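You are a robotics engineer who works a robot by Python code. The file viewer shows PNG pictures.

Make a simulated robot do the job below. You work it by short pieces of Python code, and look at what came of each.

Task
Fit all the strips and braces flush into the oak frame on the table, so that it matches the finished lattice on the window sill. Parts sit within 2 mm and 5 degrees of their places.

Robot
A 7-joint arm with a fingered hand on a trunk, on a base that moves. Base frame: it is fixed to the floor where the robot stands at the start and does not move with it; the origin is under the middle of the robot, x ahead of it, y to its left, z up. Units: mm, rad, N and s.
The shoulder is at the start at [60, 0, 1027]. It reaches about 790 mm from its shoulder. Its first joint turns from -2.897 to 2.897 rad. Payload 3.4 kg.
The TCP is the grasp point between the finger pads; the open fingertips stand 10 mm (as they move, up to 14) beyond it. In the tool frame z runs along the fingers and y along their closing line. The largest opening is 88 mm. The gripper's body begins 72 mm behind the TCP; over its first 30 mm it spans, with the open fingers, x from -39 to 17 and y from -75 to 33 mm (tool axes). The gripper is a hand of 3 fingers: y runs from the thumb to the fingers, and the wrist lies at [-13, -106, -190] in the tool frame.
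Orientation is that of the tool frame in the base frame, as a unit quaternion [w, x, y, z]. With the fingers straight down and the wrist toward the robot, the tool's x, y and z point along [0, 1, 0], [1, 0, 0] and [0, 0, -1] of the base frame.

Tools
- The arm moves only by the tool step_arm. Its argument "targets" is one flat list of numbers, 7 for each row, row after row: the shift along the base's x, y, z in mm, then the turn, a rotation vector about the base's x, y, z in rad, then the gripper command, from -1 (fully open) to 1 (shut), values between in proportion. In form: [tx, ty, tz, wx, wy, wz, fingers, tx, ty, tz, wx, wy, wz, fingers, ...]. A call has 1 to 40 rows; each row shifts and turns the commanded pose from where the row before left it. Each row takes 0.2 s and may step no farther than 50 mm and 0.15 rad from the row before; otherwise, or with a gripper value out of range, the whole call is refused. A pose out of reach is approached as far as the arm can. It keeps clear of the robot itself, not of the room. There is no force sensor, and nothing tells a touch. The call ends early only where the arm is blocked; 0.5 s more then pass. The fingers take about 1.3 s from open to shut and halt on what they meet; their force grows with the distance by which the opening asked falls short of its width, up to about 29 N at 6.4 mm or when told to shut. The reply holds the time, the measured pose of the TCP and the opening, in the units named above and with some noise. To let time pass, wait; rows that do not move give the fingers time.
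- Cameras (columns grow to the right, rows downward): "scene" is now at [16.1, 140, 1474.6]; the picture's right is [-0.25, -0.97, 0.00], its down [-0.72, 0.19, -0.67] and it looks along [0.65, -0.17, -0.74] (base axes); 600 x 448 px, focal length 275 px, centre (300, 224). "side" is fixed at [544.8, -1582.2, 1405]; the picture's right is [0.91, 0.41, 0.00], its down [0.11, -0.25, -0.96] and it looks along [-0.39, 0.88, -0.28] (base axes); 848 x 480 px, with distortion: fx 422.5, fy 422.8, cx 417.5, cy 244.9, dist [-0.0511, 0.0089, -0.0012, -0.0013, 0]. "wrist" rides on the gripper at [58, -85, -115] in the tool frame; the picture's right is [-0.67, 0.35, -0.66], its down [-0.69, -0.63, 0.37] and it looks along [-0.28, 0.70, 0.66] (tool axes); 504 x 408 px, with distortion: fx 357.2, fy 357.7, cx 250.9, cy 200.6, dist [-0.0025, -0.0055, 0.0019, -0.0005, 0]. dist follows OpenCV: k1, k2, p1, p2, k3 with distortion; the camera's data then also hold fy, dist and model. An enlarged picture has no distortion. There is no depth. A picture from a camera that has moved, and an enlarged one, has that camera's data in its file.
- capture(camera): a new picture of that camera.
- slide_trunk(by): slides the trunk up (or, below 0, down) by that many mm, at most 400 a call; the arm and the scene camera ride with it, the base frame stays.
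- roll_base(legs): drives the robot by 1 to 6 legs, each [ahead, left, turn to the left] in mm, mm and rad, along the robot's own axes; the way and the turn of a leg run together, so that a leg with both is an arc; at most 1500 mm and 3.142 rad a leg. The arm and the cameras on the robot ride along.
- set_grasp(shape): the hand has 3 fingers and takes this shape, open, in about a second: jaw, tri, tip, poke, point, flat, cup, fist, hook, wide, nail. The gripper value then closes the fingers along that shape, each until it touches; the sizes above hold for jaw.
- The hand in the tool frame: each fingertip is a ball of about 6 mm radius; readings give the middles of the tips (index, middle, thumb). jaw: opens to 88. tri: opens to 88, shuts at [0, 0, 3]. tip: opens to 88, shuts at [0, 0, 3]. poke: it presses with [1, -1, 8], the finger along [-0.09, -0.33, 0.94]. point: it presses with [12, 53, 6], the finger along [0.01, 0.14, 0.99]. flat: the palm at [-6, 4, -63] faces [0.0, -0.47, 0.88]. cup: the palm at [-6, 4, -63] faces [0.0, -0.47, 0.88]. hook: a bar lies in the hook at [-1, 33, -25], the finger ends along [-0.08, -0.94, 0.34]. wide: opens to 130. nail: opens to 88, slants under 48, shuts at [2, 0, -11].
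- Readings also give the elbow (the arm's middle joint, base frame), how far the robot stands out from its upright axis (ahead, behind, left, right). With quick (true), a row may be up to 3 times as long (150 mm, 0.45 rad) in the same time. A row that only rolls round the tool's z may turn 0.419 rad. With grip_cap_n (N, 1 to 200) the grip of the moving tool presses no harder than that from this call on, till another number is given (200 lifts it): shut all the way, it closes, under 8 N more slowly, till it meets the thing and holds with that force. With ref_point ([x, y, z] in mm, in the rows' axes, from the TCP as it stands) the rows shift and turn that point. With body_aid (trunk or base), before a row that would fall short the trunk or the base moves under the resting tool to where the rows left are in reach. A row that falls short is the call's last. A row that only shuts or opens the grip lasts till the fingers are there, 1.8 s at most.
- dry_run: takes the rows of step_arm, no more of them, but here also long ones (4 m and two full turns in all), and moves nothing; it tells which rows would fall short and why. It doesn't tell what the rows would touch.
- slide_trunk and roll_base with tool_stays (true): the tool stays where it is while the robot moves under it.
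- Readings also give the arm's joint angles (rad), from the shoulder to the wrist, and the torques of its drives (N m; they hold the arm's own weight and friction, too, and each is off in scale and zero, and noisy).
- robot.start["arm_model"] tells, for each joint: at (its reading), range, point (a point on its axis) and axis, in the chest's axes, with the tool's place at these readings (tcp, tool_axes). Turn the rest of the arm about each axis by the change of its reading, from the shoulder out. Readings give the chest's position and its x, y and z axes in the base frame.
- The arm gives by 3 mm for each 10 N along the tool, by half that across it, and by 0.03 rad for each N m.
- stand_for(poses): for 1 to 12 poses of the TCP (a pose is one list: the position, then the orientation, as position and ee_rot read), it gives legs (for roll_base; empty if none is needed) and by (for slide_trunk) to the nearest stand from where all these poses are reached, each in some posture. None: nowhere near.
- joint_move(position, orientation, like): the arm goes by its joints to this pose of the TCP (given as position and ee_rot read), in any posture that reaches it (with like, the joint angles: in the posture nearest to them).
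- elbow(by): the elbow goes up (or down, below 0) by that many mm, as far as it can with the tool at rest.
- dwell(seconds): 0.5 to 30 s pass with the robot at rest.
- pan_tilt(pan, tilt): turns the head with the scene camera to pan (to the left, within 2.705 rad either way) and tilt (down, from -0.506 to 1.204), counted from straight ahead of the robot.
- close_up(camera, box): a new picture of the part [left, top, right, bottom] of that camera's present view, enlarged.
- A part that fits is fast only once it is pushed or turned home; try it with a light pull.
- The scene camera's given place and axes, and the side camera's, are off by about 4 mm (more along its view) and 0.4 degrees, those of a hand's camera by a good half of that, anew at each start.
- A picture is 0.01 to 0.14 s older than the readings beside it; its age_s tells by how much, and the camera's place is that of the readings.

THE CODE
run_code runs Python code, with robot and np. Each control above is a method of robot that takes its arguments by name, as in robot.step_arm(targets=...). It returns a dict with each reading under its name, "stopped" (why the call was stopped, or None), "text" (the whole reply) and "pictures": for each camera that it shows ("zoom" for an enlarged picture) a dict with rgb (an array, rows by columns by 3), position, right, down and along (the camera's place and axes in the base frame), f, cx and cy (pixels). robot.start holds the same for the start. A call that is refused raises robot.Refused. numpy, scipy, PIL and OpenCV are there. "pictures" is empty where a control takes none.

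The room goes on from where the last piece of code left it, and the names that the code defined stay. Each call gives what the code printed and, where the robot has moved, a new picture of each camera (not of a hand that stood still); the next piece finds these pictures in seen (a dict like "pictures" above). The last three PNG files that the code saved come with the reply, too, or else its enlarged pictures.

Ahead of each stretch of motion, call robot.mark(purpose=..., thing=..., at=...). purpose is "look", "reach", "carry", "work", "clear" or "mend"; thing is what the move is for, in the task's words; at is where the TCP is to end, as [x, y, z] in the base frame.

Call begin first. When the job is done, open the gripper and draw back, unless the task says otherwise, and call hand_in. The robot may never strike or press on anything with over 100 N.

Request:
begin()

```text
The code runs in /workdir/runs/start0.
time_s: 0.0
position: [409.2, 380.5, 1058.1]
ee_rot: [0.0, 0.706, 0.708, -0.001]
width: 87.7
shape: jaw
fingertips: [[4.7, 48.9, 2.1], [-9.0, 49.7, 3.0], [0.0, -50.0, 1.2]]
joint angles: [1.321, -0.911, 1.587, 1.325, 0.627, 1.131, 0.501]
joint torques: [-0.57, 9.23, -4.93, -3.45, -0.16, -0.33, 0.11]
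elbow: [43.1, 208.1, 1185.3]
trunk travel left (down, up): [-500.0, 90.0]
robot x, y, heading: [-2.3, 0.0, 0.003]
stands out: [473.0, 260.0, 458.0, 255.0]
chest position: [-1.2, 1.4, 1026.5]
chest axes: [[1.0, 0.0, 0.0006], [0.0, 1.0, -0.0013], [-0.0006, 0.0013, 1.0]]
head pan, tilt: [-0.255, 0.838]
at 0 s; pictures: scene, wrist, side
```

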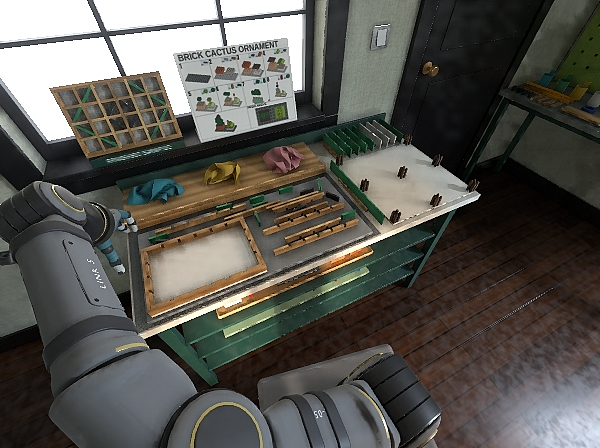

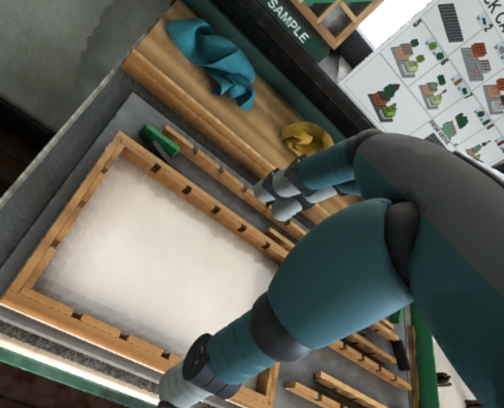

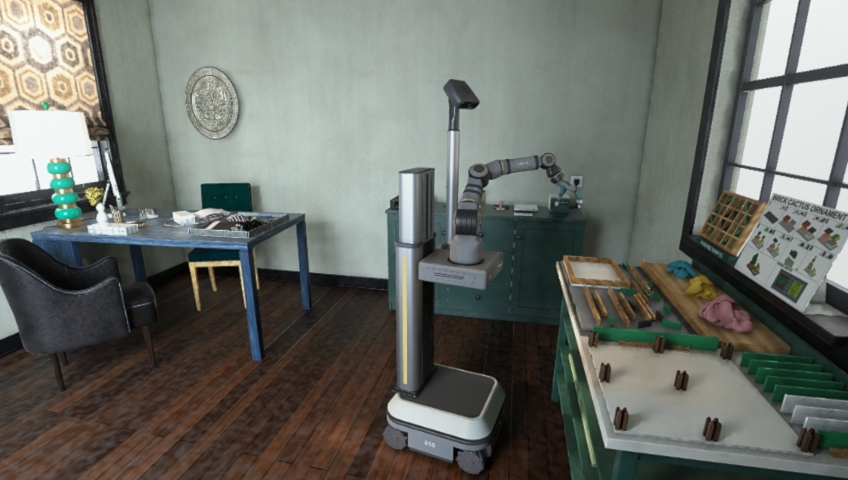

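```python
from PIL import Image
import json
print(robot.start.keys())
print(robot.start['arm_model'])
for k,p in robot.start['pictures'].items():
    print(k,{a:b for a,b in p.items() if a!='rgb'})
def cu(cam,box,name=None):
    r=robot.close_up(camera=cam,box=box)
    p=r['pictures']['zoom']
    if name: Image.fromarray(p['rgb']).save(name+'.png')
    return p
z1=cu('scene',[40,60,200,180],'z1')
z2=cu('scene',[130,200,290,330],'z2')
z3=cu('scene',[230,165,390,285],'z3')
print({a:b for a,b in z1.items() if a!='rgb'}, z1['rgb'].shape)
```

```text
dict_keys(['stopped', 'text', 'time_s', 'position', 'ee_rot', 'width', 'shape', 'fingertips', 'joint angles', 'joint torques', 'elbow', 'trunk travel left (down, up)', 'robot x, y, heading', 'stands out', 'chest position', 'chest axes', 'head pan, tilt', 'pictures', 'arm_model'])
{'at': [1.32034, -0.91071, 1.58581, 1.32523, 0.6271, 1.1308, 0.50108], 'range': [[-2.86234, 2.86234], [-1.46608, 2.05949], [-2.56563, 2.56563], [0.03491, 2.56563], [-2.86234, 2.86234], [-2.00713, 2.00713], [-3.00197, 3.00197]], 'point': [[60.5, -1.2, -153.2], [60.6, -1.4, 0.3], [45.4, 58.3, 48.3], [42.9, 206.5, 159.9], [116.8, 272.9, 194.1], [304.7, 364.8, 223.1], [346.8, 364.9, 167.2]], 'axis': [[-0.0006, 0.0013, -1.0], [0.9688, 0.2478, -0.0003], [-0.1954, 0.7645, 0.6143], [-0.1669, 0.5914, -0.7889], [0.8899, 0.4349, 0.1377], [-0.3843, 0.8773, -0.2874], [0.6015, 0.0017, -0.7989]], 'slides': [False, False, False, False, False, False, False], 'tcp': [410.5, 377.9, 33.3], 'tool_axes': [[-0.0006, 1.0, 0.0017], [1.0, 0.0006, -0.0004], [-0.0004, 0.0017, -1.0]]}
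scene {'position': array([  16.1,  140. , 1474.6]), 'right': array([-0.2517, -0.9678,  0.0011]), 'down': array([-0.7187,  0.1861, -0.67  ]), 'along': array([ 0.6482, -0.1695, -0.7424]), 'f': 275.0, 'cx': 300.0, 'cy': 224.0, 'age_s': 0.033}
wrist {'position': array([ 324.1,  439.6, 1171.8]), 'right': array([ 0.3493, -0.6685,  0.6566]), 'down': array([-0.6278, -0.6872, -0.3656]), 'along': array([ 0.6956, -0.2845, -0.6597]), 'f': 357.2, 'cx': 250.9, 'cy': 200.6, 'fy': 357.7, 'dist': array([-0.0025, -0.0055,  0.0019, -0.0005,  0.    ]), 'model': 'radial', 'age_s': 0.042}
side {'position': array([  544.8, -1582.2,  1405. ]), 'right': array([0.9139, 0.4059, 0.    ]), 'down': array([ 0.1123, -0.2529, -0.961 ]), 'along': array([-0.3901,  0.8782, -0.2767]), 'f': 422.5, 'cx': 417.5, 'cy': 244.9, 'fy': 422.8, 'dist': array([-0.0511,  0.0089, -0.0012, -0.0013,  0.    ]), 'model': 'radial', 'age_s': 0.117}
{'position': array([  16.1,  140. , 1474.6]), 'right': array([-0.2517, -0.9678,  0.0011]), 'down': array([-0.7187,  0.1861, -0.67  ]), 'along': array([ 0.6482, -0.1695, -0.7424]), 'f': 1026.6, 'cx': 972.0, 'cy': 612.3, 'age_s': 0.033} (448, 600, 3)
at 0 s; pictures: z1.png, z2.png, z3.png
```

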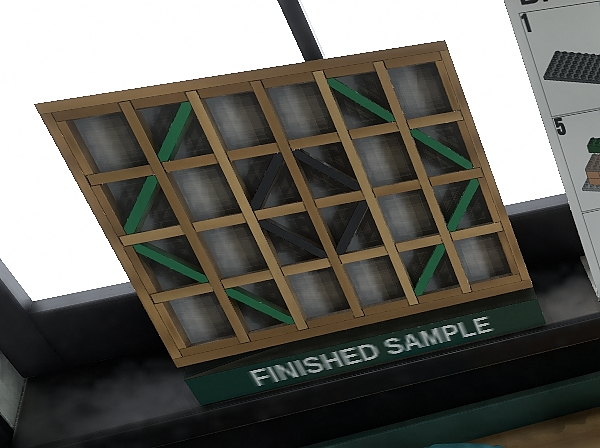

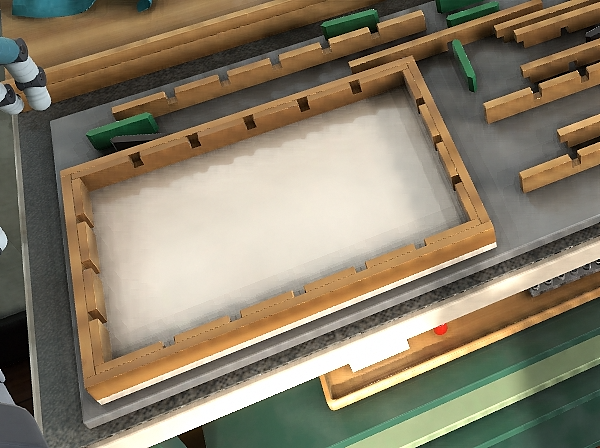

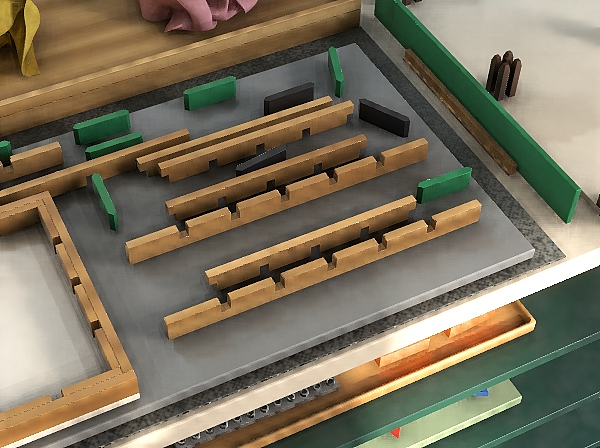

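```python
import cv2
def mosaic(cam,x0,y0,nx,ny,w=100,h=74.6667,name=None):
    ps=[]
    rows=[]
    for j in range(ny):
        row=[]
        for i in range(nx):
            p=cu(cam,[x0+i*w,y0+j*h,x0+(i+1)*w,y0+(j+1)*h])
            ps.append(p); row.append(p['rgb'])
        rows.append(np.hstack(row))
    im=np.vstack(rows)
    P=dict(ps[0]); P['rgb']=im
    print([(round(p['f'],1),round(p['cx'],1),round(p['cy'],1),p['rgb'].shape) for p in ps])
    if name: Image.fromarray(im).save(name+'.png')
    return P
M0=mosaic('scene',130,175,3,2,name='m0')
S0=mosaic('scene',40,60,2,2,name='s0')
```

```text
[(1649.1, 1019.7, 293.9, (448, 600, 3)), (1649.1, 419.9, 293.9, (448, 600, 3)), (1649.1, -179.8, 293.9, (448, 600, 3)), (1649.8, 1020.0, -154.0, (448, 600, 3)), (1649.8, 420.0, -154.0, (448, 600, 3)), (1649.8, -180.0, -154.0, (448, 600, 3))]
[(1649.1, 1559.4, 983.6, (448, 600, 3)), (1649.1, 959.7, 983.6, (448, 600, 3)), (1649.8, 1560.0, 536.0, (448, 600, 3)), (1649.8, 960.0, 536.0, (448, 600, 3))]
at 0 s; pictures: m0.png, s0.png
```

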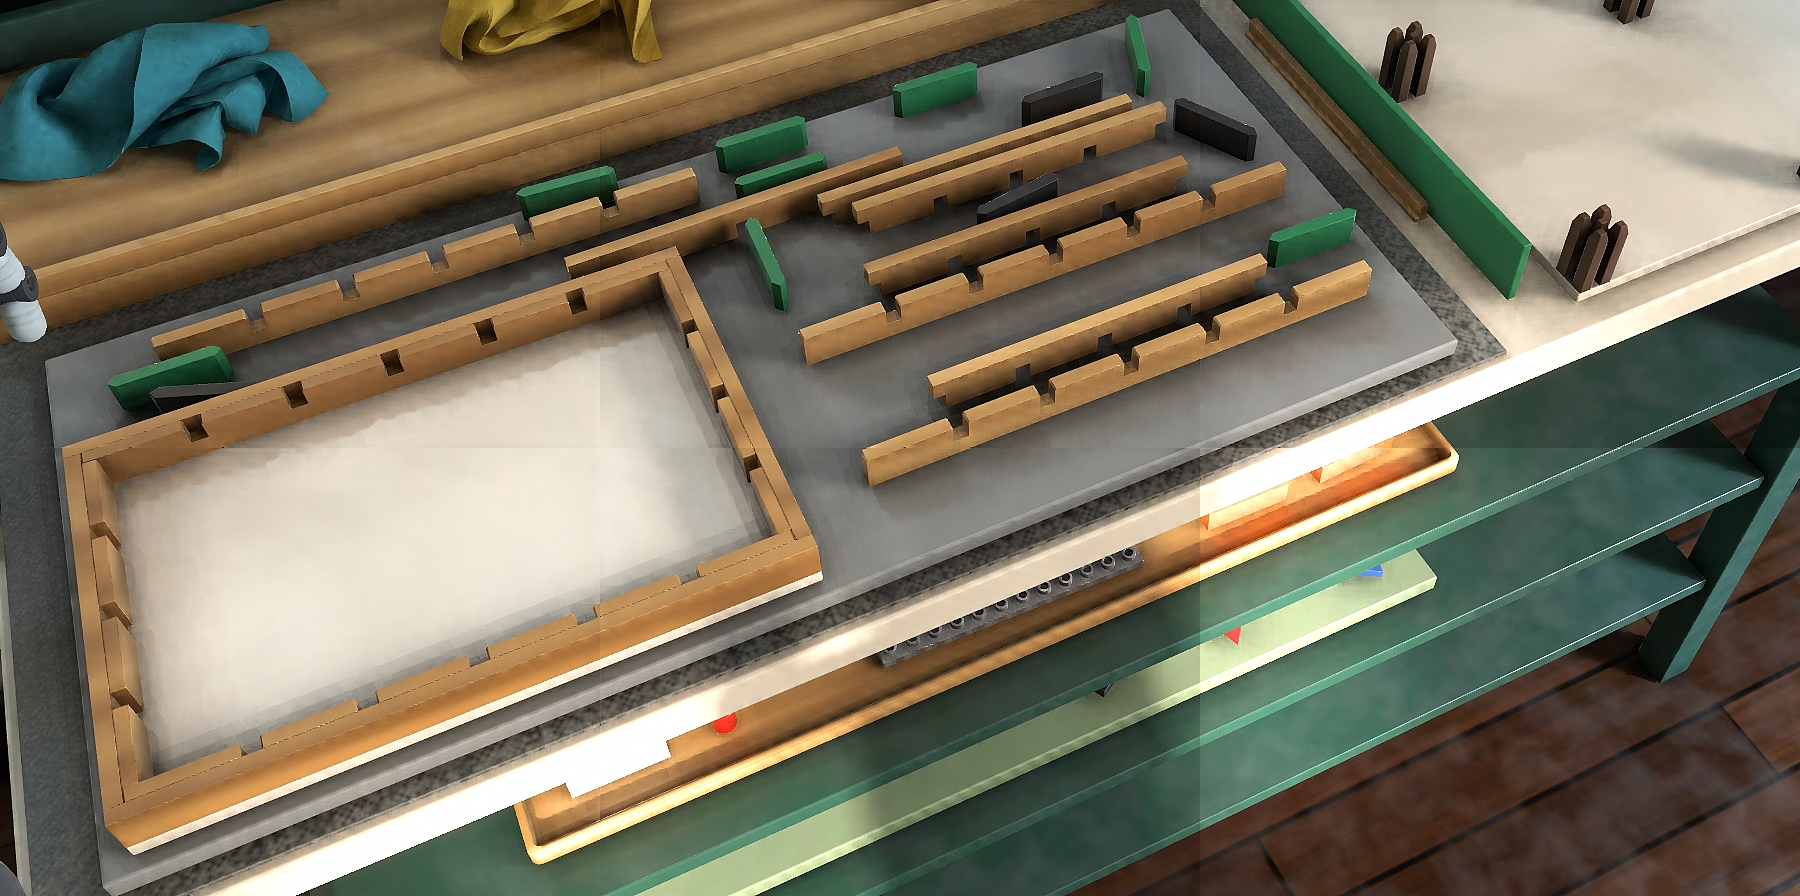

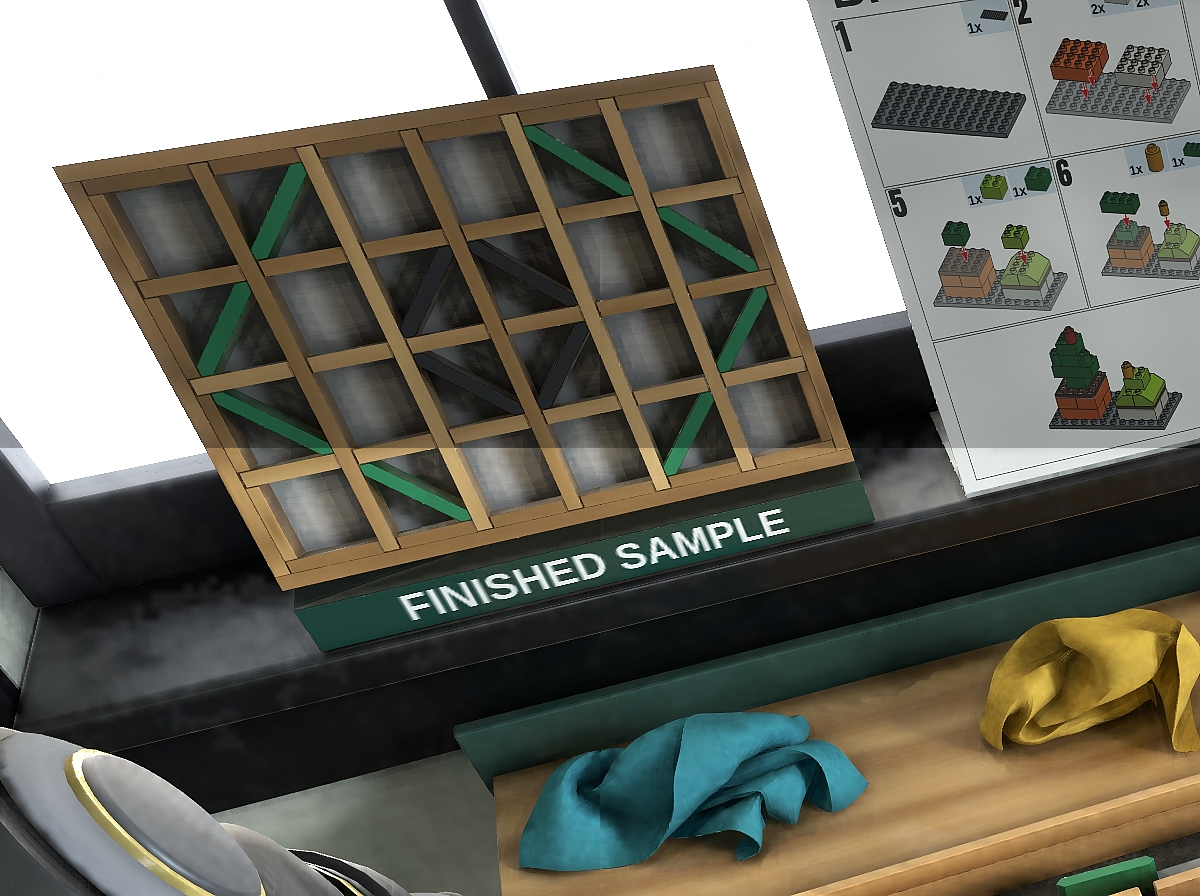

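```python
SD0=mosaic('side',550,240,1,2,w=848/6,h=80,name='sd0')
W0=mosaic('wrist',0,68,3,3,w=126,h=102,name='w0')
```

```text
[(2427.2, -766.3, 33.1, (482, 848, 3)), (2405.6, -761.0, -430.4, (482, 848, 3))]
[(1417.3, 999.5, 529.6, (408, 504, 3)), (1425.2, 499.3, 530.1, (408, 504, 3)), (1424.1, -4.6, 530.0, (408, 504, 3)), (1422.8, 1001.1, 124.1, (408, 504, 3)), (1428.3, 499.4, 122.9, (408, 504, 3)), (1427.5, -4.6, 123.1, (408, 504, 3)), (1422.0, 1000.4, -281.8, (408, 504, 3)), (1429.3, 499.4, -284.0, (408, 504, 3)), (1428.3, -4.6, -284.0, (408, 504, 3))]
at 0 s; pictures: sd0.png, w0.png
```

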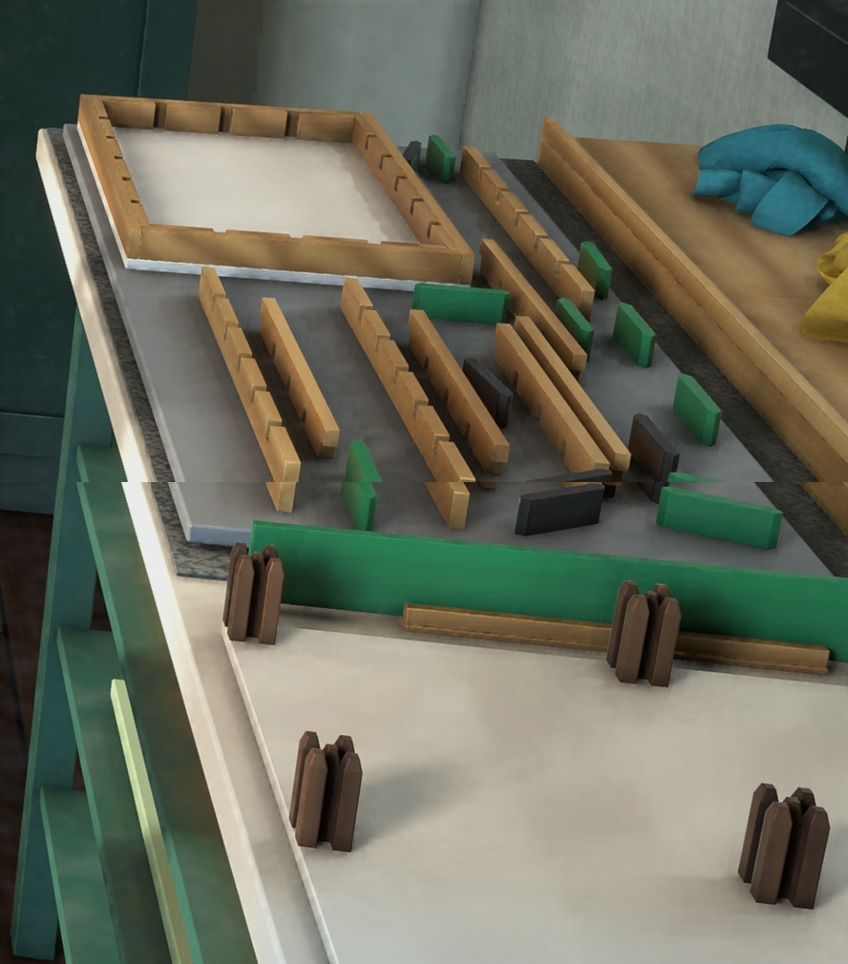

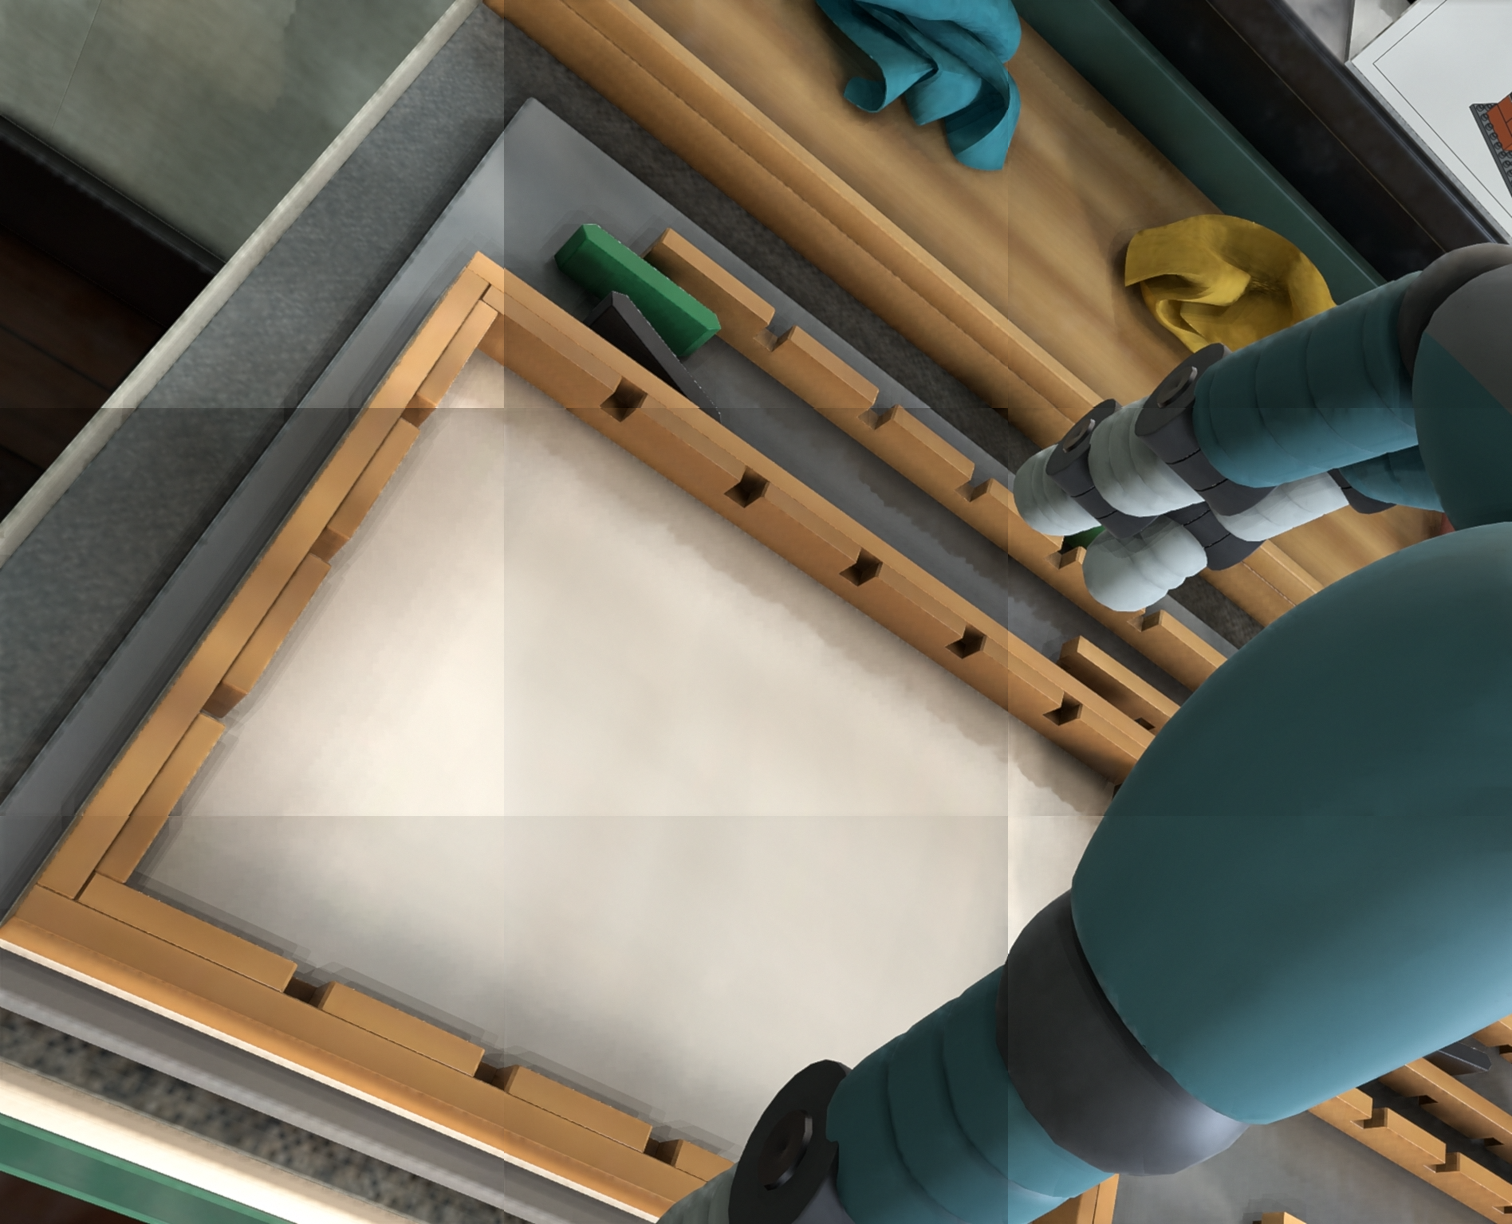

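```python
from scipy.spatial.transform import Rotation as Rot
from scipy.optimize import least_squares
np.set_printoptions(precision=2,suppress=True,linewidth=160)
def camR(p):
    R=np.array([p['right'],p['down'],p['along']],float)
    U,_,Vt=np.linalg.svd(R); return U@Vt
def proj(p,X):
    X=np.asarray(X,float); c=(X-p['position'])@camR(p).T
    return np.stack([p['f']*c[...,0]/c[...,2]+p['cx'],p.get('fy',p['f'])*c[...,1]/c[...,2]+p['cy']],-1)
def ray(p,uv):
    uv=np.asarray(uv,float)
    d=np.stack([(uv[...,0]-p['cx'])/p['f'],(uv[...,1]-p['cy'])/p.get('fy',p['f']),np.ones(uv.shape[:-1])],-1)@camR(p)
    return d/np.linalg.norm(d,axis=-1,keepdims=True)
def onz(p,uv,z):
    d=ray(p,uv); t=(z-p['position'][2])/d[...,2]
    return p['position']+d*t[...,None]
def tri(obs):
    A=np.zeros((3,3));b=np.zeros(3)
    for p,uv in obs:
        d=ray(p,uv);M=np.eye(3)-np.outer(d,d);A+=M;b+=M@p['position']
    X=np.linalg.solve(A,b)
    return X,[np.linalg.norm(np.cross(X-p['position'],ray(p,uv))) for p,uv in obs]
SZ={'scene':(600,448),'wrist':(504,408),'side':(848,480)}
def mos(cam,box,zoom=6,name=None):
    # stitch enlargements into one ideal pinhole picture
    W,H=SZ[cam]; w,h=W/zoom,H/zoom
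    l,t,r,b=box
    nx=max(1,int(np.ceil((r-l-w)/(w*0.92)-1e-6))+1); ny=max(1,int(np.ceil((b-t-h)/(h*0.92)-1e-6))+1)
    xs=np.linspace(l,max(l,r-w),nx); ys=np.linspace(t,max(t,b-h),ny)
    tiles=[cu(cam,[float(x),float(y),float(min(W,x+w)),float(min(H,y+h))]) for y in ys for x in xs]
    f=np.median([p['f'] for p in tiles])
    u0=min(-p['cx']*f/p['f'] for p in tiles); v0=min(-p['cy']*f/p['f'] for p in tiles)
    u1=max((p['rgb'].shape[1]-p['cx'])*f/p['f'] for p in tiles); v1=max((p['rgb'].shape[0]-p['cy'])*f/p['f'] for p in tiles)
    Wm,Hm=int(round(u1-u0)),int(round(v1-v0))
    acc=np.zeros((Hm,Wm,3),np.float32); ws=np.zeros((Hm,Wm),np.float32)
    for p in tiles:
        s=f/p['f']; hh,ww=p['rgb'].shape[:2]
        # pixel index i has centre i+0.5
        M=np.array([[s,0,(0.5-p['cx'])*s-u0-0.5],[0,s,(0.5-p['cy'])*s-v0-0.5]])
        wx=np.minimum(np.arange(ww)+1,ww-np.arange(ww)).clip(0,25); wy=np.minimum(np.arange(hh)+1,hh-np.arange(hh)).clip(0,25)
        wt=np.outer(wy,wx).astype(np.float32)
        a=cv2.warpAffine(p['rgb'].astype(np.float32),M,(Wm,Hm),flags=cv2.INTER_LINEAR,borderMode=cv2.BORDER_REPLICATE)
        k=cv2.warpAffine(wt,M,(Wm,Hm),flags=cv2.INTER_LINEAR)
        acc+=a*k[...,None]; ws+=k
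    im=(acc/np.maximum(ws,1e-6)[...,None]).clip(0,255).astype(np.uint8)
    P={k:tiles[0][k] for k in ('position','right','down','along')}
    P.update(f=f,cx=-u0-0.5,cy=-v0-0.5,rgb=im)   # index coordinates
    if name: Image.fromarray(im).save(name+'.png')
    return P
def save(im,name): Image.fromarray(im).save(name+'.png')
def ortho(p,z,x0,x1,y0,y1,s=3):
    # top view: up = +x, left = +y
    xs=x1-(np.arange(int((x1-x0)*s))+0.5)/s; ys=y1-(np.arange(int((y1-y0)*s))+0.5)/s
    X,Y=np.meshgrid(xs,ys,indexing='ij')
    uv=proj(p,np.stack([X,Y,np.full_like(X,z)],-1)).astype(np.float32)
    return cv2.remap(p['rgb'],uv[...,0],uv[...,1],cv2.INTER_CUBIC)
# frame outer top corners
print('far-left',tri([(M0,(62,447)),(W0,(477,252)),(SD0,(369,113))]))
print('near-left',tri([(M0,(105,827)),(SD0,(82,94))]))
print('far-right',tri([(M0,(674,247)),(SD0,(474,253))]))
print('near-right',tri([(M0,(818,548)),(SD0,(128,226))]))
print('inner near-left',tri([(M0,(140,780)),(W0,(96,873))]))
print('mat far-left',tri([(M0,(46,360)),(W0,(531,98))]))
```

```text
far-left (array([625.2 , 482.  , 804.58]), [np.float64(2.707130576230377), np.float64(3.096296039247359), np.float64(0.410926036893628)])
near-left (array([407.43, 440.21, 803.34]), [np.float64(2.454456922341878), np.float64(2.4544569223419734)])
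far-right (array([686.71, 166.47, 804.86]), [np.float64(2.0737954285113824), np.float64(2.073795428511332)])
near-right (array([467.79, 122.76, 806.22]), [np.float64(2.236024330848097), np.float64(2.236024330848229)])
inner near-left (array([428.64, 431.15, 793.65]), [np.float64(0.6740976357144506), np.float64(0.6740976357145128)])
mat far-left (array([722.29, 515.23, 771.67]), [np.float64(3.5398957833548272), np.float64(3.539895783354831)])
at 0 s; pictures: none, as the robot has not moved
```

```python
M0=mos('scene',[125,170,400,325],6)
W0=mos('wrist',[0,60,420,408],4)
SD0=mos('side',[555,245,700,345],6,name='sd0')
o=ortho(M0,797,380,900,-330,540,2)
save(o,'o0')
print(M0['rgb'].shape)
```

```text
(930, 1650, 3)
at 0 s; pictures: sd0.png, o0.png
```

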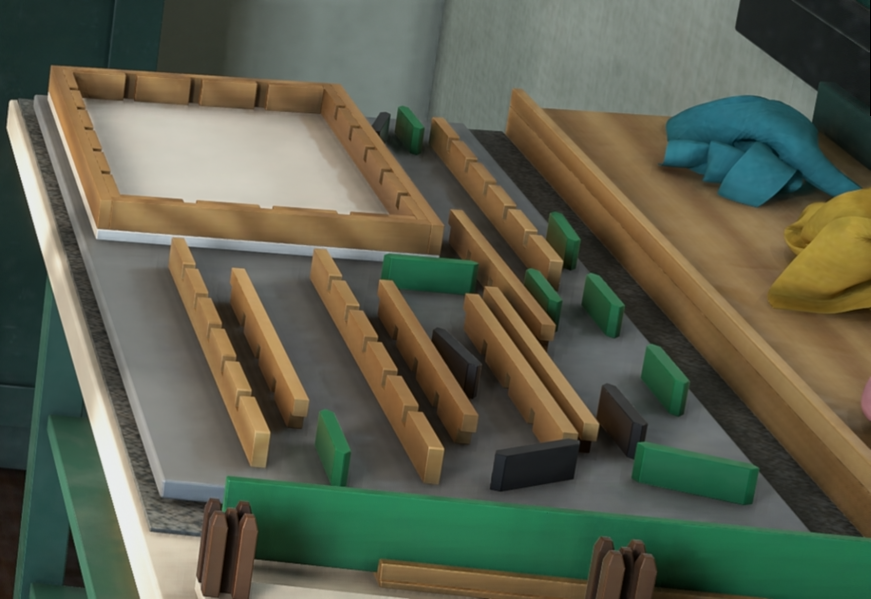

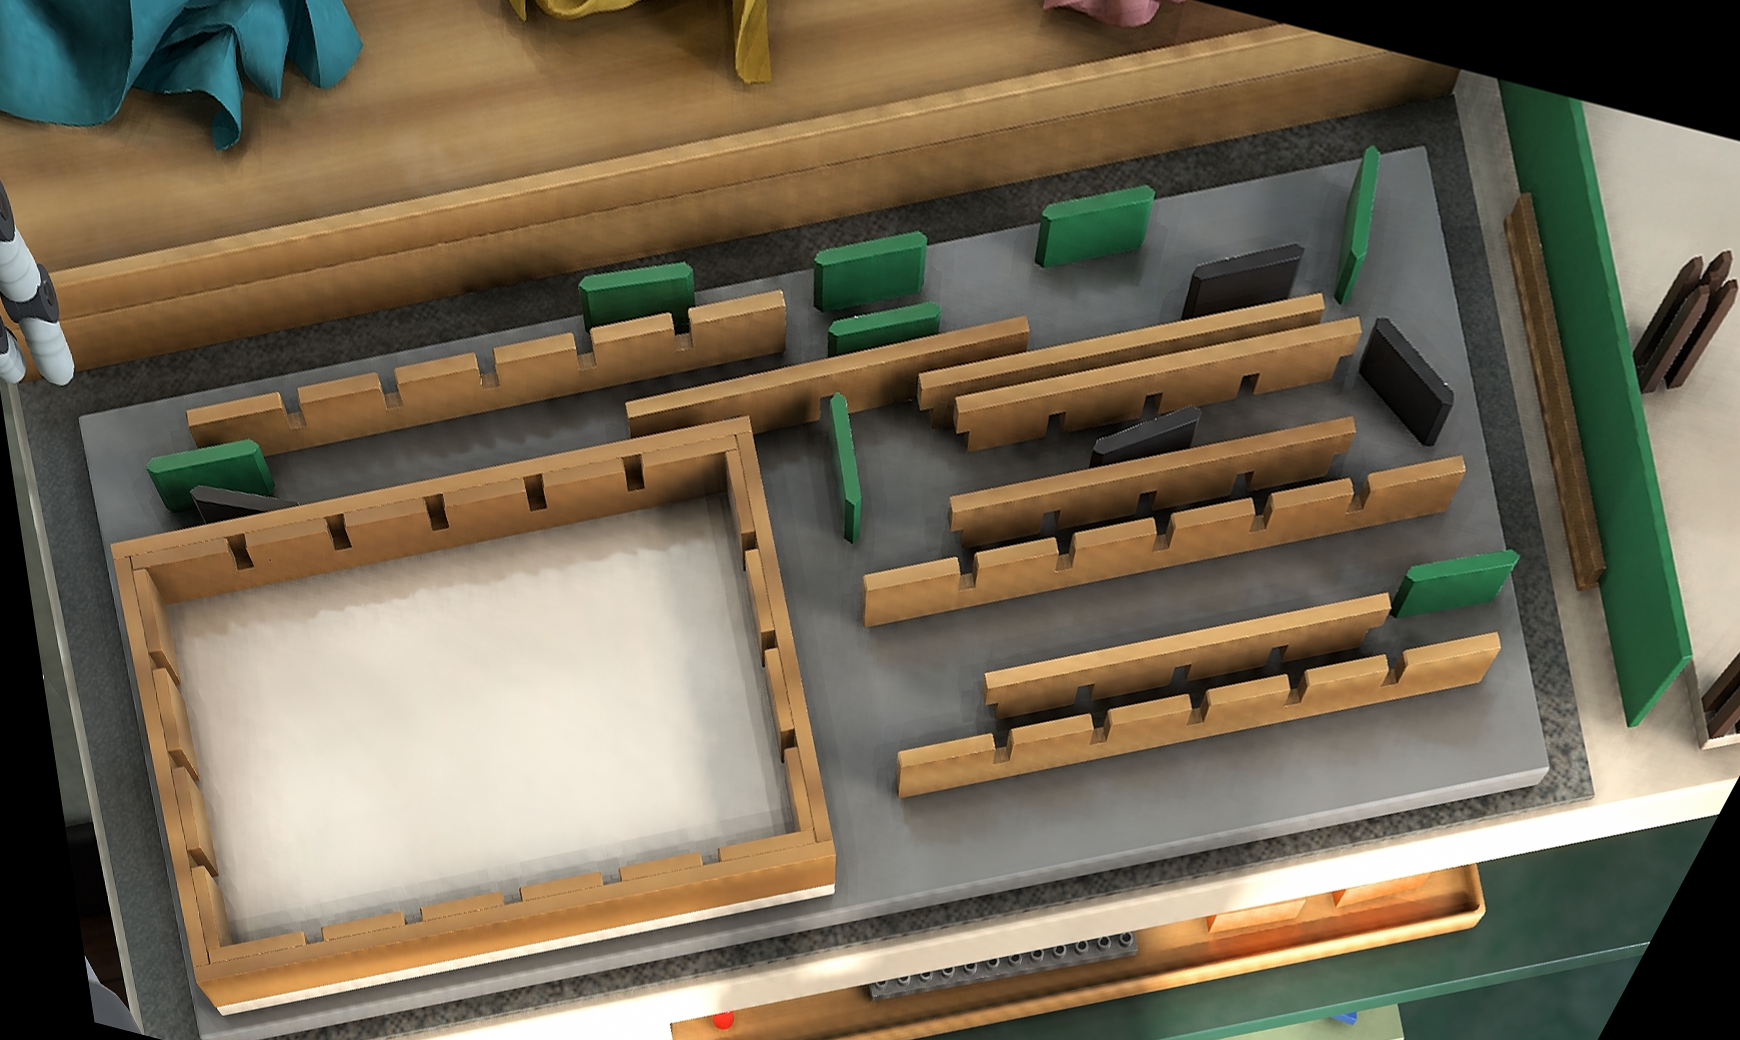

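```python
a=mos('wrist',[140,115,290,235],6,'a')
b=mos('wrist',[0,225,170,375],6,'b')
o=cv2.resize(M0['rgb'][150:560,760:1420],None,fx=2.5,fy=2.5,interpolation=cv2.INTER_CUBIC); save(o,'c')
```

```text
at 0 s; pictures: a.png, b.png, c.png
```

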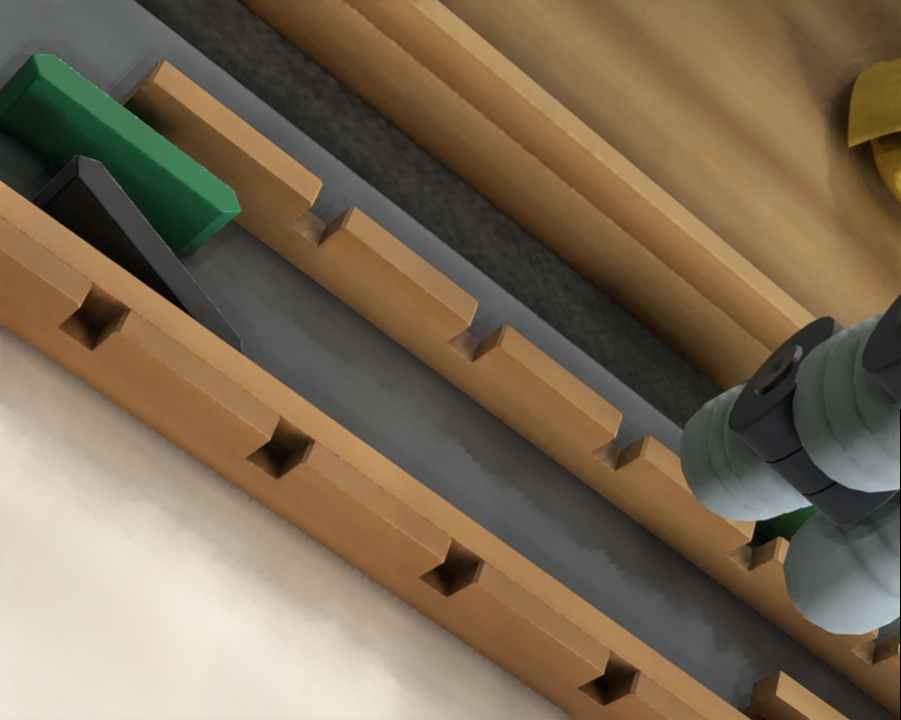

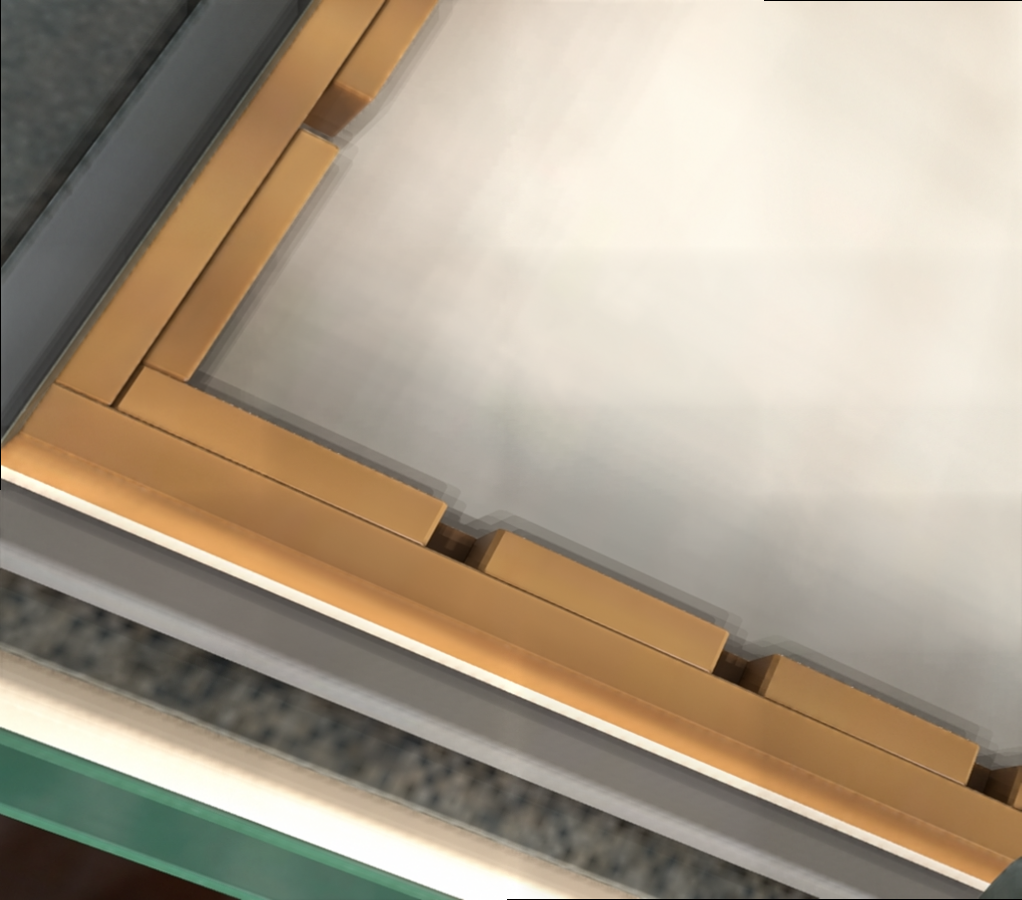

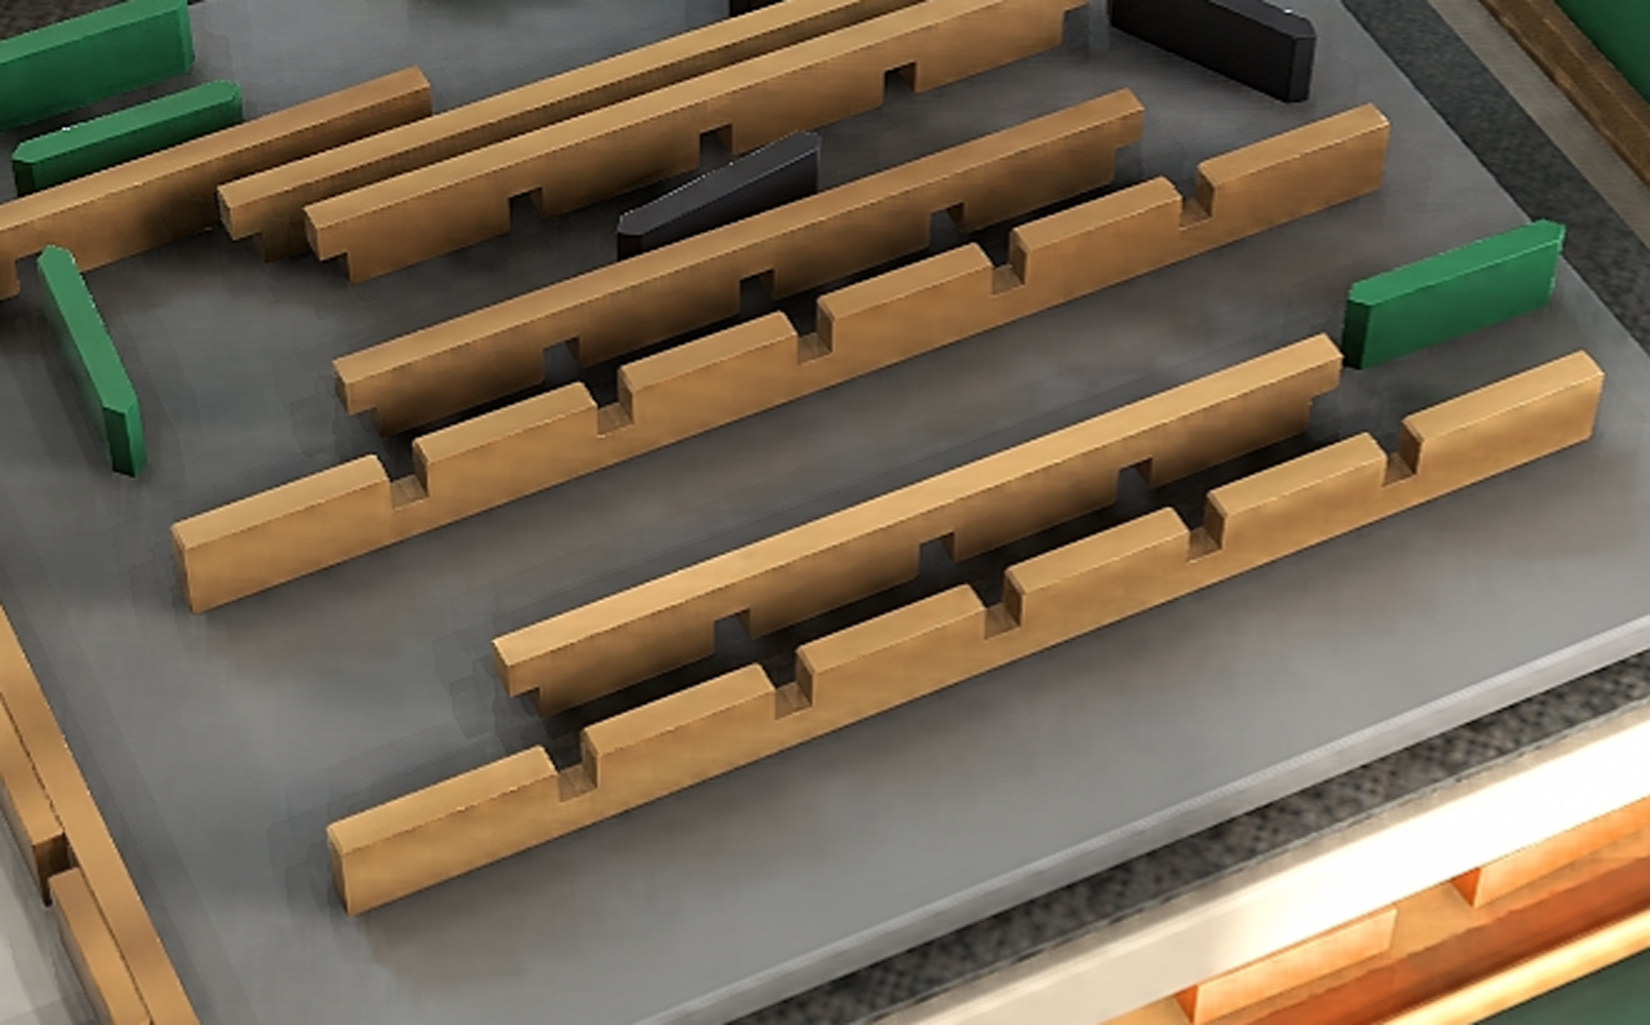

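```python
src=r'''
from scipy.ndimage import map_coordinates, gaussian_filter
D=dict(p=50.0,t=6.0,H=22.0,nw=7.0,LL=305.5,LS=205.5,LB=59.0,tb=6.0,HB=22.0,tipw=1.0,wall=8.0,FL=322.0,FW=222.0,rail=6.0,HF=22.0,sw=7.0)
def Rz(a):
    c,s=np.cos(a),np.sin(a); return np.array([[c,-s,0],[s,c,0],[0,0,1.]])
def box(x0,x1,y0,y1,z0,z1): return (np.array([x0,y0,z0],float),np.array([x1,y1,z1],float))
# local frames: x along the length, y across, z = 0 at the TOP face
def model(kind,D):
    E=[];B=[]
    t=D['t']/2;H=D['H'];p=D['p'];n=D['nw']/2
    if kind=='L':
        L=D['LL']/2; cs=[-2*p,-p,0,p,2*p]
        xs=[-L]+[c+s*n for c in cs for s in(-1,1)]+[L]
        B.append(box(-L,L,-t,t,-H,-H/2))
        for a,b in zip(xs[::2],xs[1::2]):
            B.append(box(a,b,-t,t,-H/2,0))
            for s in(-t,t): E.append(((a+1.5,s,0),(b-1.5,s,0),'top'))
        for s in(-t,t):
            E.append(((-L,s,-H),(L,s,-H),'bot'))
            for x in(-L,L): E.append(((x,s,0),(x,s,-H),'end'))
            for x in xs[1:-1]: E.append(((x,s,-2),(x,s,-H/2),'notch'))
        for x in(-L,L): E.append(((x,-t,0),(x,t,0),'end'))
    elif kind=='S':
        L=D['LS']/2; cs=[-p,0,p]
        xs=[-2*p+n]+[c+s*n for c in cs for s in(-1,1)]+[2*p-n]
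        B.append(box(-L,L,-t,t,-H/2,0))
        for a,b in zip(xs[::2],xs[1::2]):
            B.append(box(a,b,-t,t,-H,-H/2))
            for s in(-t,t): E.append(((a+1.5,s,-H),(b-1.5,s,-H),'bot'))
        for s in(-t,t):
            E.append(((-L,s,0),(L,s,0),'top'))
            for x in(-L,L): E.append(((x,s,0),(x,s,-H/2),'end'))
            for x in xs: E.append(((x,s,-H+2),(x,s,-H/2),'notch'))
        for x in(-L,L): E.append(((x,-t,0),(x,t,0),'end'))
    elif kind=='B':
        L=D['LB']/2;t=D['tb']/2;H=D['HB'];w=D['tipw']/2;c=L-(t-w)
        B.append(box(-c,c,-t,t,-H,0)); B.append(box(-L+1,L-1,-t/2,t/2,-H,0))
        for s in(-1,1):
            E.append(((-c,s*t,0),(c,s*t,0),'top')); E.append(((-c,s*t,-H),(c,s*t,-H),'bot'))
            for e in(-1,1):
                E.append(((e*c,s*t,0),(e*L,s*w,0),'end'))
                E.append(((e*c,s*t,0),(e*c,s*t,-H),'end'))
                E.append(((e*L,s*w,0),(e*L,s*w,-H),'tip'))
    elif kind=='F':   # x along the long side
        X=D['FL']/2;Y=D['FW']/2;w=D['wall'];r=D['rail'];H=D['HF'];n=D['sw']/2
        xi=X-w-r;yi=Y-w-r
        for s in(-1,1):
            B.append(box(-X,X,*sorted((s*Y,s*(Y-w))),-H,0)); B.append(box(*sorted((s*X,s*(X-w))),-Y,Y,-H,0))
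            E.append(((-X,s*Y,0),(X,s*Y,0),'outer')); E.append(((s*X,-Y,0),(s*X,Y,0),'outer'))
            E.append(((-X,s*Y,-H),(X,s*Y,-H),'obot')); E.append(((s*X,-Y,-H),(s*X,Y,-H),'obot'))
            for e in(-1,1): E.append(((e*X,s*Y,0),(e*X,s*Y,-H),'overt'))
            xs=[-xi]+[c*p+q*n for c in(-2,-1,0,1,2) for q in(-1,1)]+[xi]
            B.append(box(-X+w,X-w,*sorted((s*yi,s*(yi+r))),-H,-H/2))
            for a,b in zip(xs[::2],xs[1::2]):
                B.append(box(a,b,*sorted((s*yi,s*(yi+r))),-H/2,0)); E.append(((a+1.5,s*yi,0),(b-1.5,s*yi,0),'inner'))
            for x in xs[1:-1]: E.append(((x,s*yi,-2),(x,s*yi,-H/2),'slot'))
            E.append(((-xi,s*yi,-H),(xi,s*yi,-H),'ibot'))
            ys=[-yi]+[c*p+q*n for c in(-1,0,1) for q in(-1,1)]+[yi]
            for a,b in zip(ys[::2],ys[1::2]):
                B.append(box(*sorted((s*xi,s*(xi+r))),a,b,-H,0)); E.append(((s*xi,a+1.5,0),(s*xi,b-1.5,0),'inner')); E.append(((s*xi,a+1.5,-H),(s*xi,b-1.5,-H),'ibot'))
            for y in ys[1:-1]: E.append(((s*xi,y,-2),(s*xi,y,-H),'slot'))
    return E,B
def T_of(q):
    # q = x,y,z,yaw[,roll about the length,pitch]
    R=Rz(q[3])
    if len(q)>4: R=R@Rot.from_rotvec([0,q[5],0]).as_matrix()@Rot.from_rotvec([q[4],0,0]).as_matrix()
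    return R,np.array(q[:3],float)
def visible(cam,X,objs,D,eps=0.25):
    C=np.asarray(cam['position'],float); vis=np.ones(len(X),bool)
    for kind,q in objs:
        R,t=T_of(q); c=(C-t)@R; x=(X-t)@R; d=c-x
        d=np.where(np.abs(d)<1e-9,1e-9,d)
        for lo,hi in model(kind,D)[1]:
            t1=(lo+eps*0.4-x)/d;t2=(hi-eps*0.4-x)/d
            tn=np.minimum(t1,t2).max(1);tf=np.maximum(t1,t2).min(1)
            vis&=~((tf>np.maximum(tn,0))&(tn<1))
    return vis
def samp_idx(kind,D,step=3.0,tags=None):
    I=[];S=[]
    for i,(a,b,tag) in enumerate(model(kind,D)[0]):
        if tags and tag not in tags: continue
        l=np.linalg.norm(np.subtract(b,a)); m=min(1.2,l*0.35)
        st=step if l>30 else step/2
        n=max(1,int((l-2*m)/st)+1)
        for s in (np.linspace(m/l,1-m/l,n) if n>1 else [0.5]): I.append(i);S.append(s)
    return np.array(I),np.array(S)
def pts(kind,q,D,I,S):
    E=model(kind,D)[0]; A=np.array([e[0] for e in E],float)[I];Bb=np.array([e[1] for e in E],float)[I]
    R,t=T_of(q); d=(Bb-A); 
    return (A+d*S[:,None])@R.T+t,(d/np.linalg.norm(d,axis=1,keepdims=True))@R.T
def prep(cam,sig=0.8):
    key='g%.1f'%sig
    if key not in cam: cam[key]=np.stack([gaussian_filter(np.sqrt(cam['rgb'][...,k].astype(np.float32)+4)*16,sig) for k in range(3)])
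    return cam[key]
def search(cam,uv,nrm,rng,sig=0.8,along=2,thr=2.0):
    G=prep(cam,sig); ks=np.arange(-rng-1,rng+1.01,0.5); tg=np.stack([-nrm[:,1],nrm[:,0]],1)
    prof=0
    for a in np.linspace(-along,along,5):
        P=uv[:,None,:]+nrm[:,None,:]*ks[None,:,None]+tg[:,None,:]*a
        prof=prof+np.stack([map_coordinates(G[k],[P[...,1],P[...,0]],order=1,mode='nearest') for k in range(3)],-1)/5
    g=np.linalg.norm(prof[:,2:]-prof[:,:-2],axis=-1); kk=ks[1:-1]
    pk=(g[:,1:-1]>=g[:,:-2])&(g[:,1:-1]>g[:,2:])
    sc=np.where(pk,np.sqrt(g[:,1:-1])*np.exp(-0.5*(kk[1:-1]/(rng*0.8))**2),0)
    j=sc.argmax(1)+1; r=np.arange(len(uv))
    a,b,c=g[r,j-1],g[r,j],g[r,j+1]
    off=kk[j]+0.25*(a-c)/np.minimum(a-2*b+c,-1e-6)
    ok=(sc.max(1)>0)&(b>thr)
    return off,ok,b
def measure(cam,kind,q,D,objs,rng,tags=None,step=3.0,mask=None,sig=0.8,thr=2.0):
    I,S=samp_idx(kind,D,step,tags); X,Tn=pts(kind,q,D,I,S)
    uv=proj(cam,X); u2=proj(cam,X+Tn)-uv; ln=np.linalg.norm(u2,axis=1)
    sc=cam['f']/np.maximum((X-cam['position'])@camR(cam)[2],1e-3)
    h,w=cam['rgb'].shape[:2]
    ok=visible(cam,X,objs,D)&(uv[:,0]>5)&(uv[:,1]>5)&(uv[:,0]<w-5)&(uv[:,1]<h-5)&(ln>0.25*sc)&(sc<100)
    if mask is not None: ok&=mask(cam,X,uv)
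    I,S,uv,u2,ln=I[ok],S[ok],uv[ok],u2[ok],ln[ok]
    if len(I)==0: return None
    nrm=np.stack([-u2[:,1],u2[:,0]],1)/ln[:,None]
    off,ok,g=search(cam,uv,nrm,rng,sig,thr=thr)
    if ok.sum()==0: return None
    return dict(I=I[ok],S=S[ok],nrm=nrm[ok],uv=(uv+nrm*off[:,None])[ok],g=g[ok])
def resid(cam,kind,q,D,m):
    X,_=pts(kind,q,D,m['I'],m['S'])
    return ((proj(cam,X)-m['uv'])*m['nrm']).sum(1)
def overlay(cam,objs,D,box=None,scale=1,which=None,name=None,col=(255,0,0),step=1.5):
    im=cam['rgb']; l=t=0
    if box is not None:
        l,t,r,b=[int(v) for v in box]; l=max(l,0);t=max(t,0); im=im[t:b,l:r]
    im=cv2.resize(im,None,fx=scale,fy=scale,interpolation=cv2.INTER_CUBIC).copy()
    for kind,q in (which or objs):
        I,S=samp_idx(kind,D,step); X,_=pts(kind,q,D,I,S); v=visible(cam,X,objs,D)&((X-cam['position'])@camR(cam)[2]>10)
        for u in (proj(cam,X[v])-[l,t]+0.5)*scale-0.5:
            if abs(u).max()<5000: cv2.circle(im,(int(round(u[0]*16)),int(round(u[1]*16))),8,col,-1,cv2.LINE_AA,4)
    if name: save(im,name)
    return im
def adj(cam,c):
    # c = shift (3, in camera axes), turn (3, rad, about camera axes)
    R=camR(cam); P=dict(cam); P['position']=np.asarray(cam['position'],float)+np.asarray(c[:3])@R
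    R2=Rot.from_rotvec(c[3:6]).as_matrix().T@R
    P['right'],P['down'],P['along']=R2
    return P
'''
open('lib1.py','w').write(src); exec(src)
def oxy(px,py): return np.array([900-py/2,540-px/2])
init={'L1':((188,413),(782,294)),'L2':((864,580),(1464,461)),'L3':((898,756),(1499,637)),
'S1':((627,407),(1028,321)),'S2':((918,379),(1323,298)),'S3':((955,402),(1358,322)),'S4':((950,501),(1353,421)),'S5':((985,678),(1389,597)),
'G1':((146,465),(260,444)),'G2':((578,284),(694,267)),'G3':((813,258),(928,236)),'G4':((827,329),(942,307)),'G5':((837,393),(854,510)),'G6':((1041,211),(1156,189)),'G7':((1375,146),(1354,262)),'G8':((1405,574),(1521,554)),
'K1':((190,490),(306,511)),'K2':((1191,271),(1305,247)),'K3':((1091,448),(1202,409)),'K4':((1376,319),(1452,408))}
Q={}
for k,(a,b) in init.items():
    a=oxy(*a);b=oxy(*b);c=(a+b)/2;d=a-b
    Q[k]=np.array([c[0],c[1],797,np.arctan2(d[1],d[0])])
def kind(k): return {'L':'L','S':'S','G':'B','K':'B','F':'F'}[k[0]]
cs=np.array([onz(M0,proj(M0,[*oxy(*p),797]),803) for p in [(112,545),(749,418),(835,857),(200,983)]])
d=cs[0]-cs[1]+cs[3]-cs[2]
Q['F']=np.array([*cs.mean(0),np.arctan2(d[1],d[0])])
objs=lambda Q:[(kind(k),q) for k,q in Q.items()]
overlay(M0,objs(Q),D,name='a');
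print(Q['F'])
```

```text
[544.9  301.56 803.     1.77]
at 0 s; pictures: a.png
```

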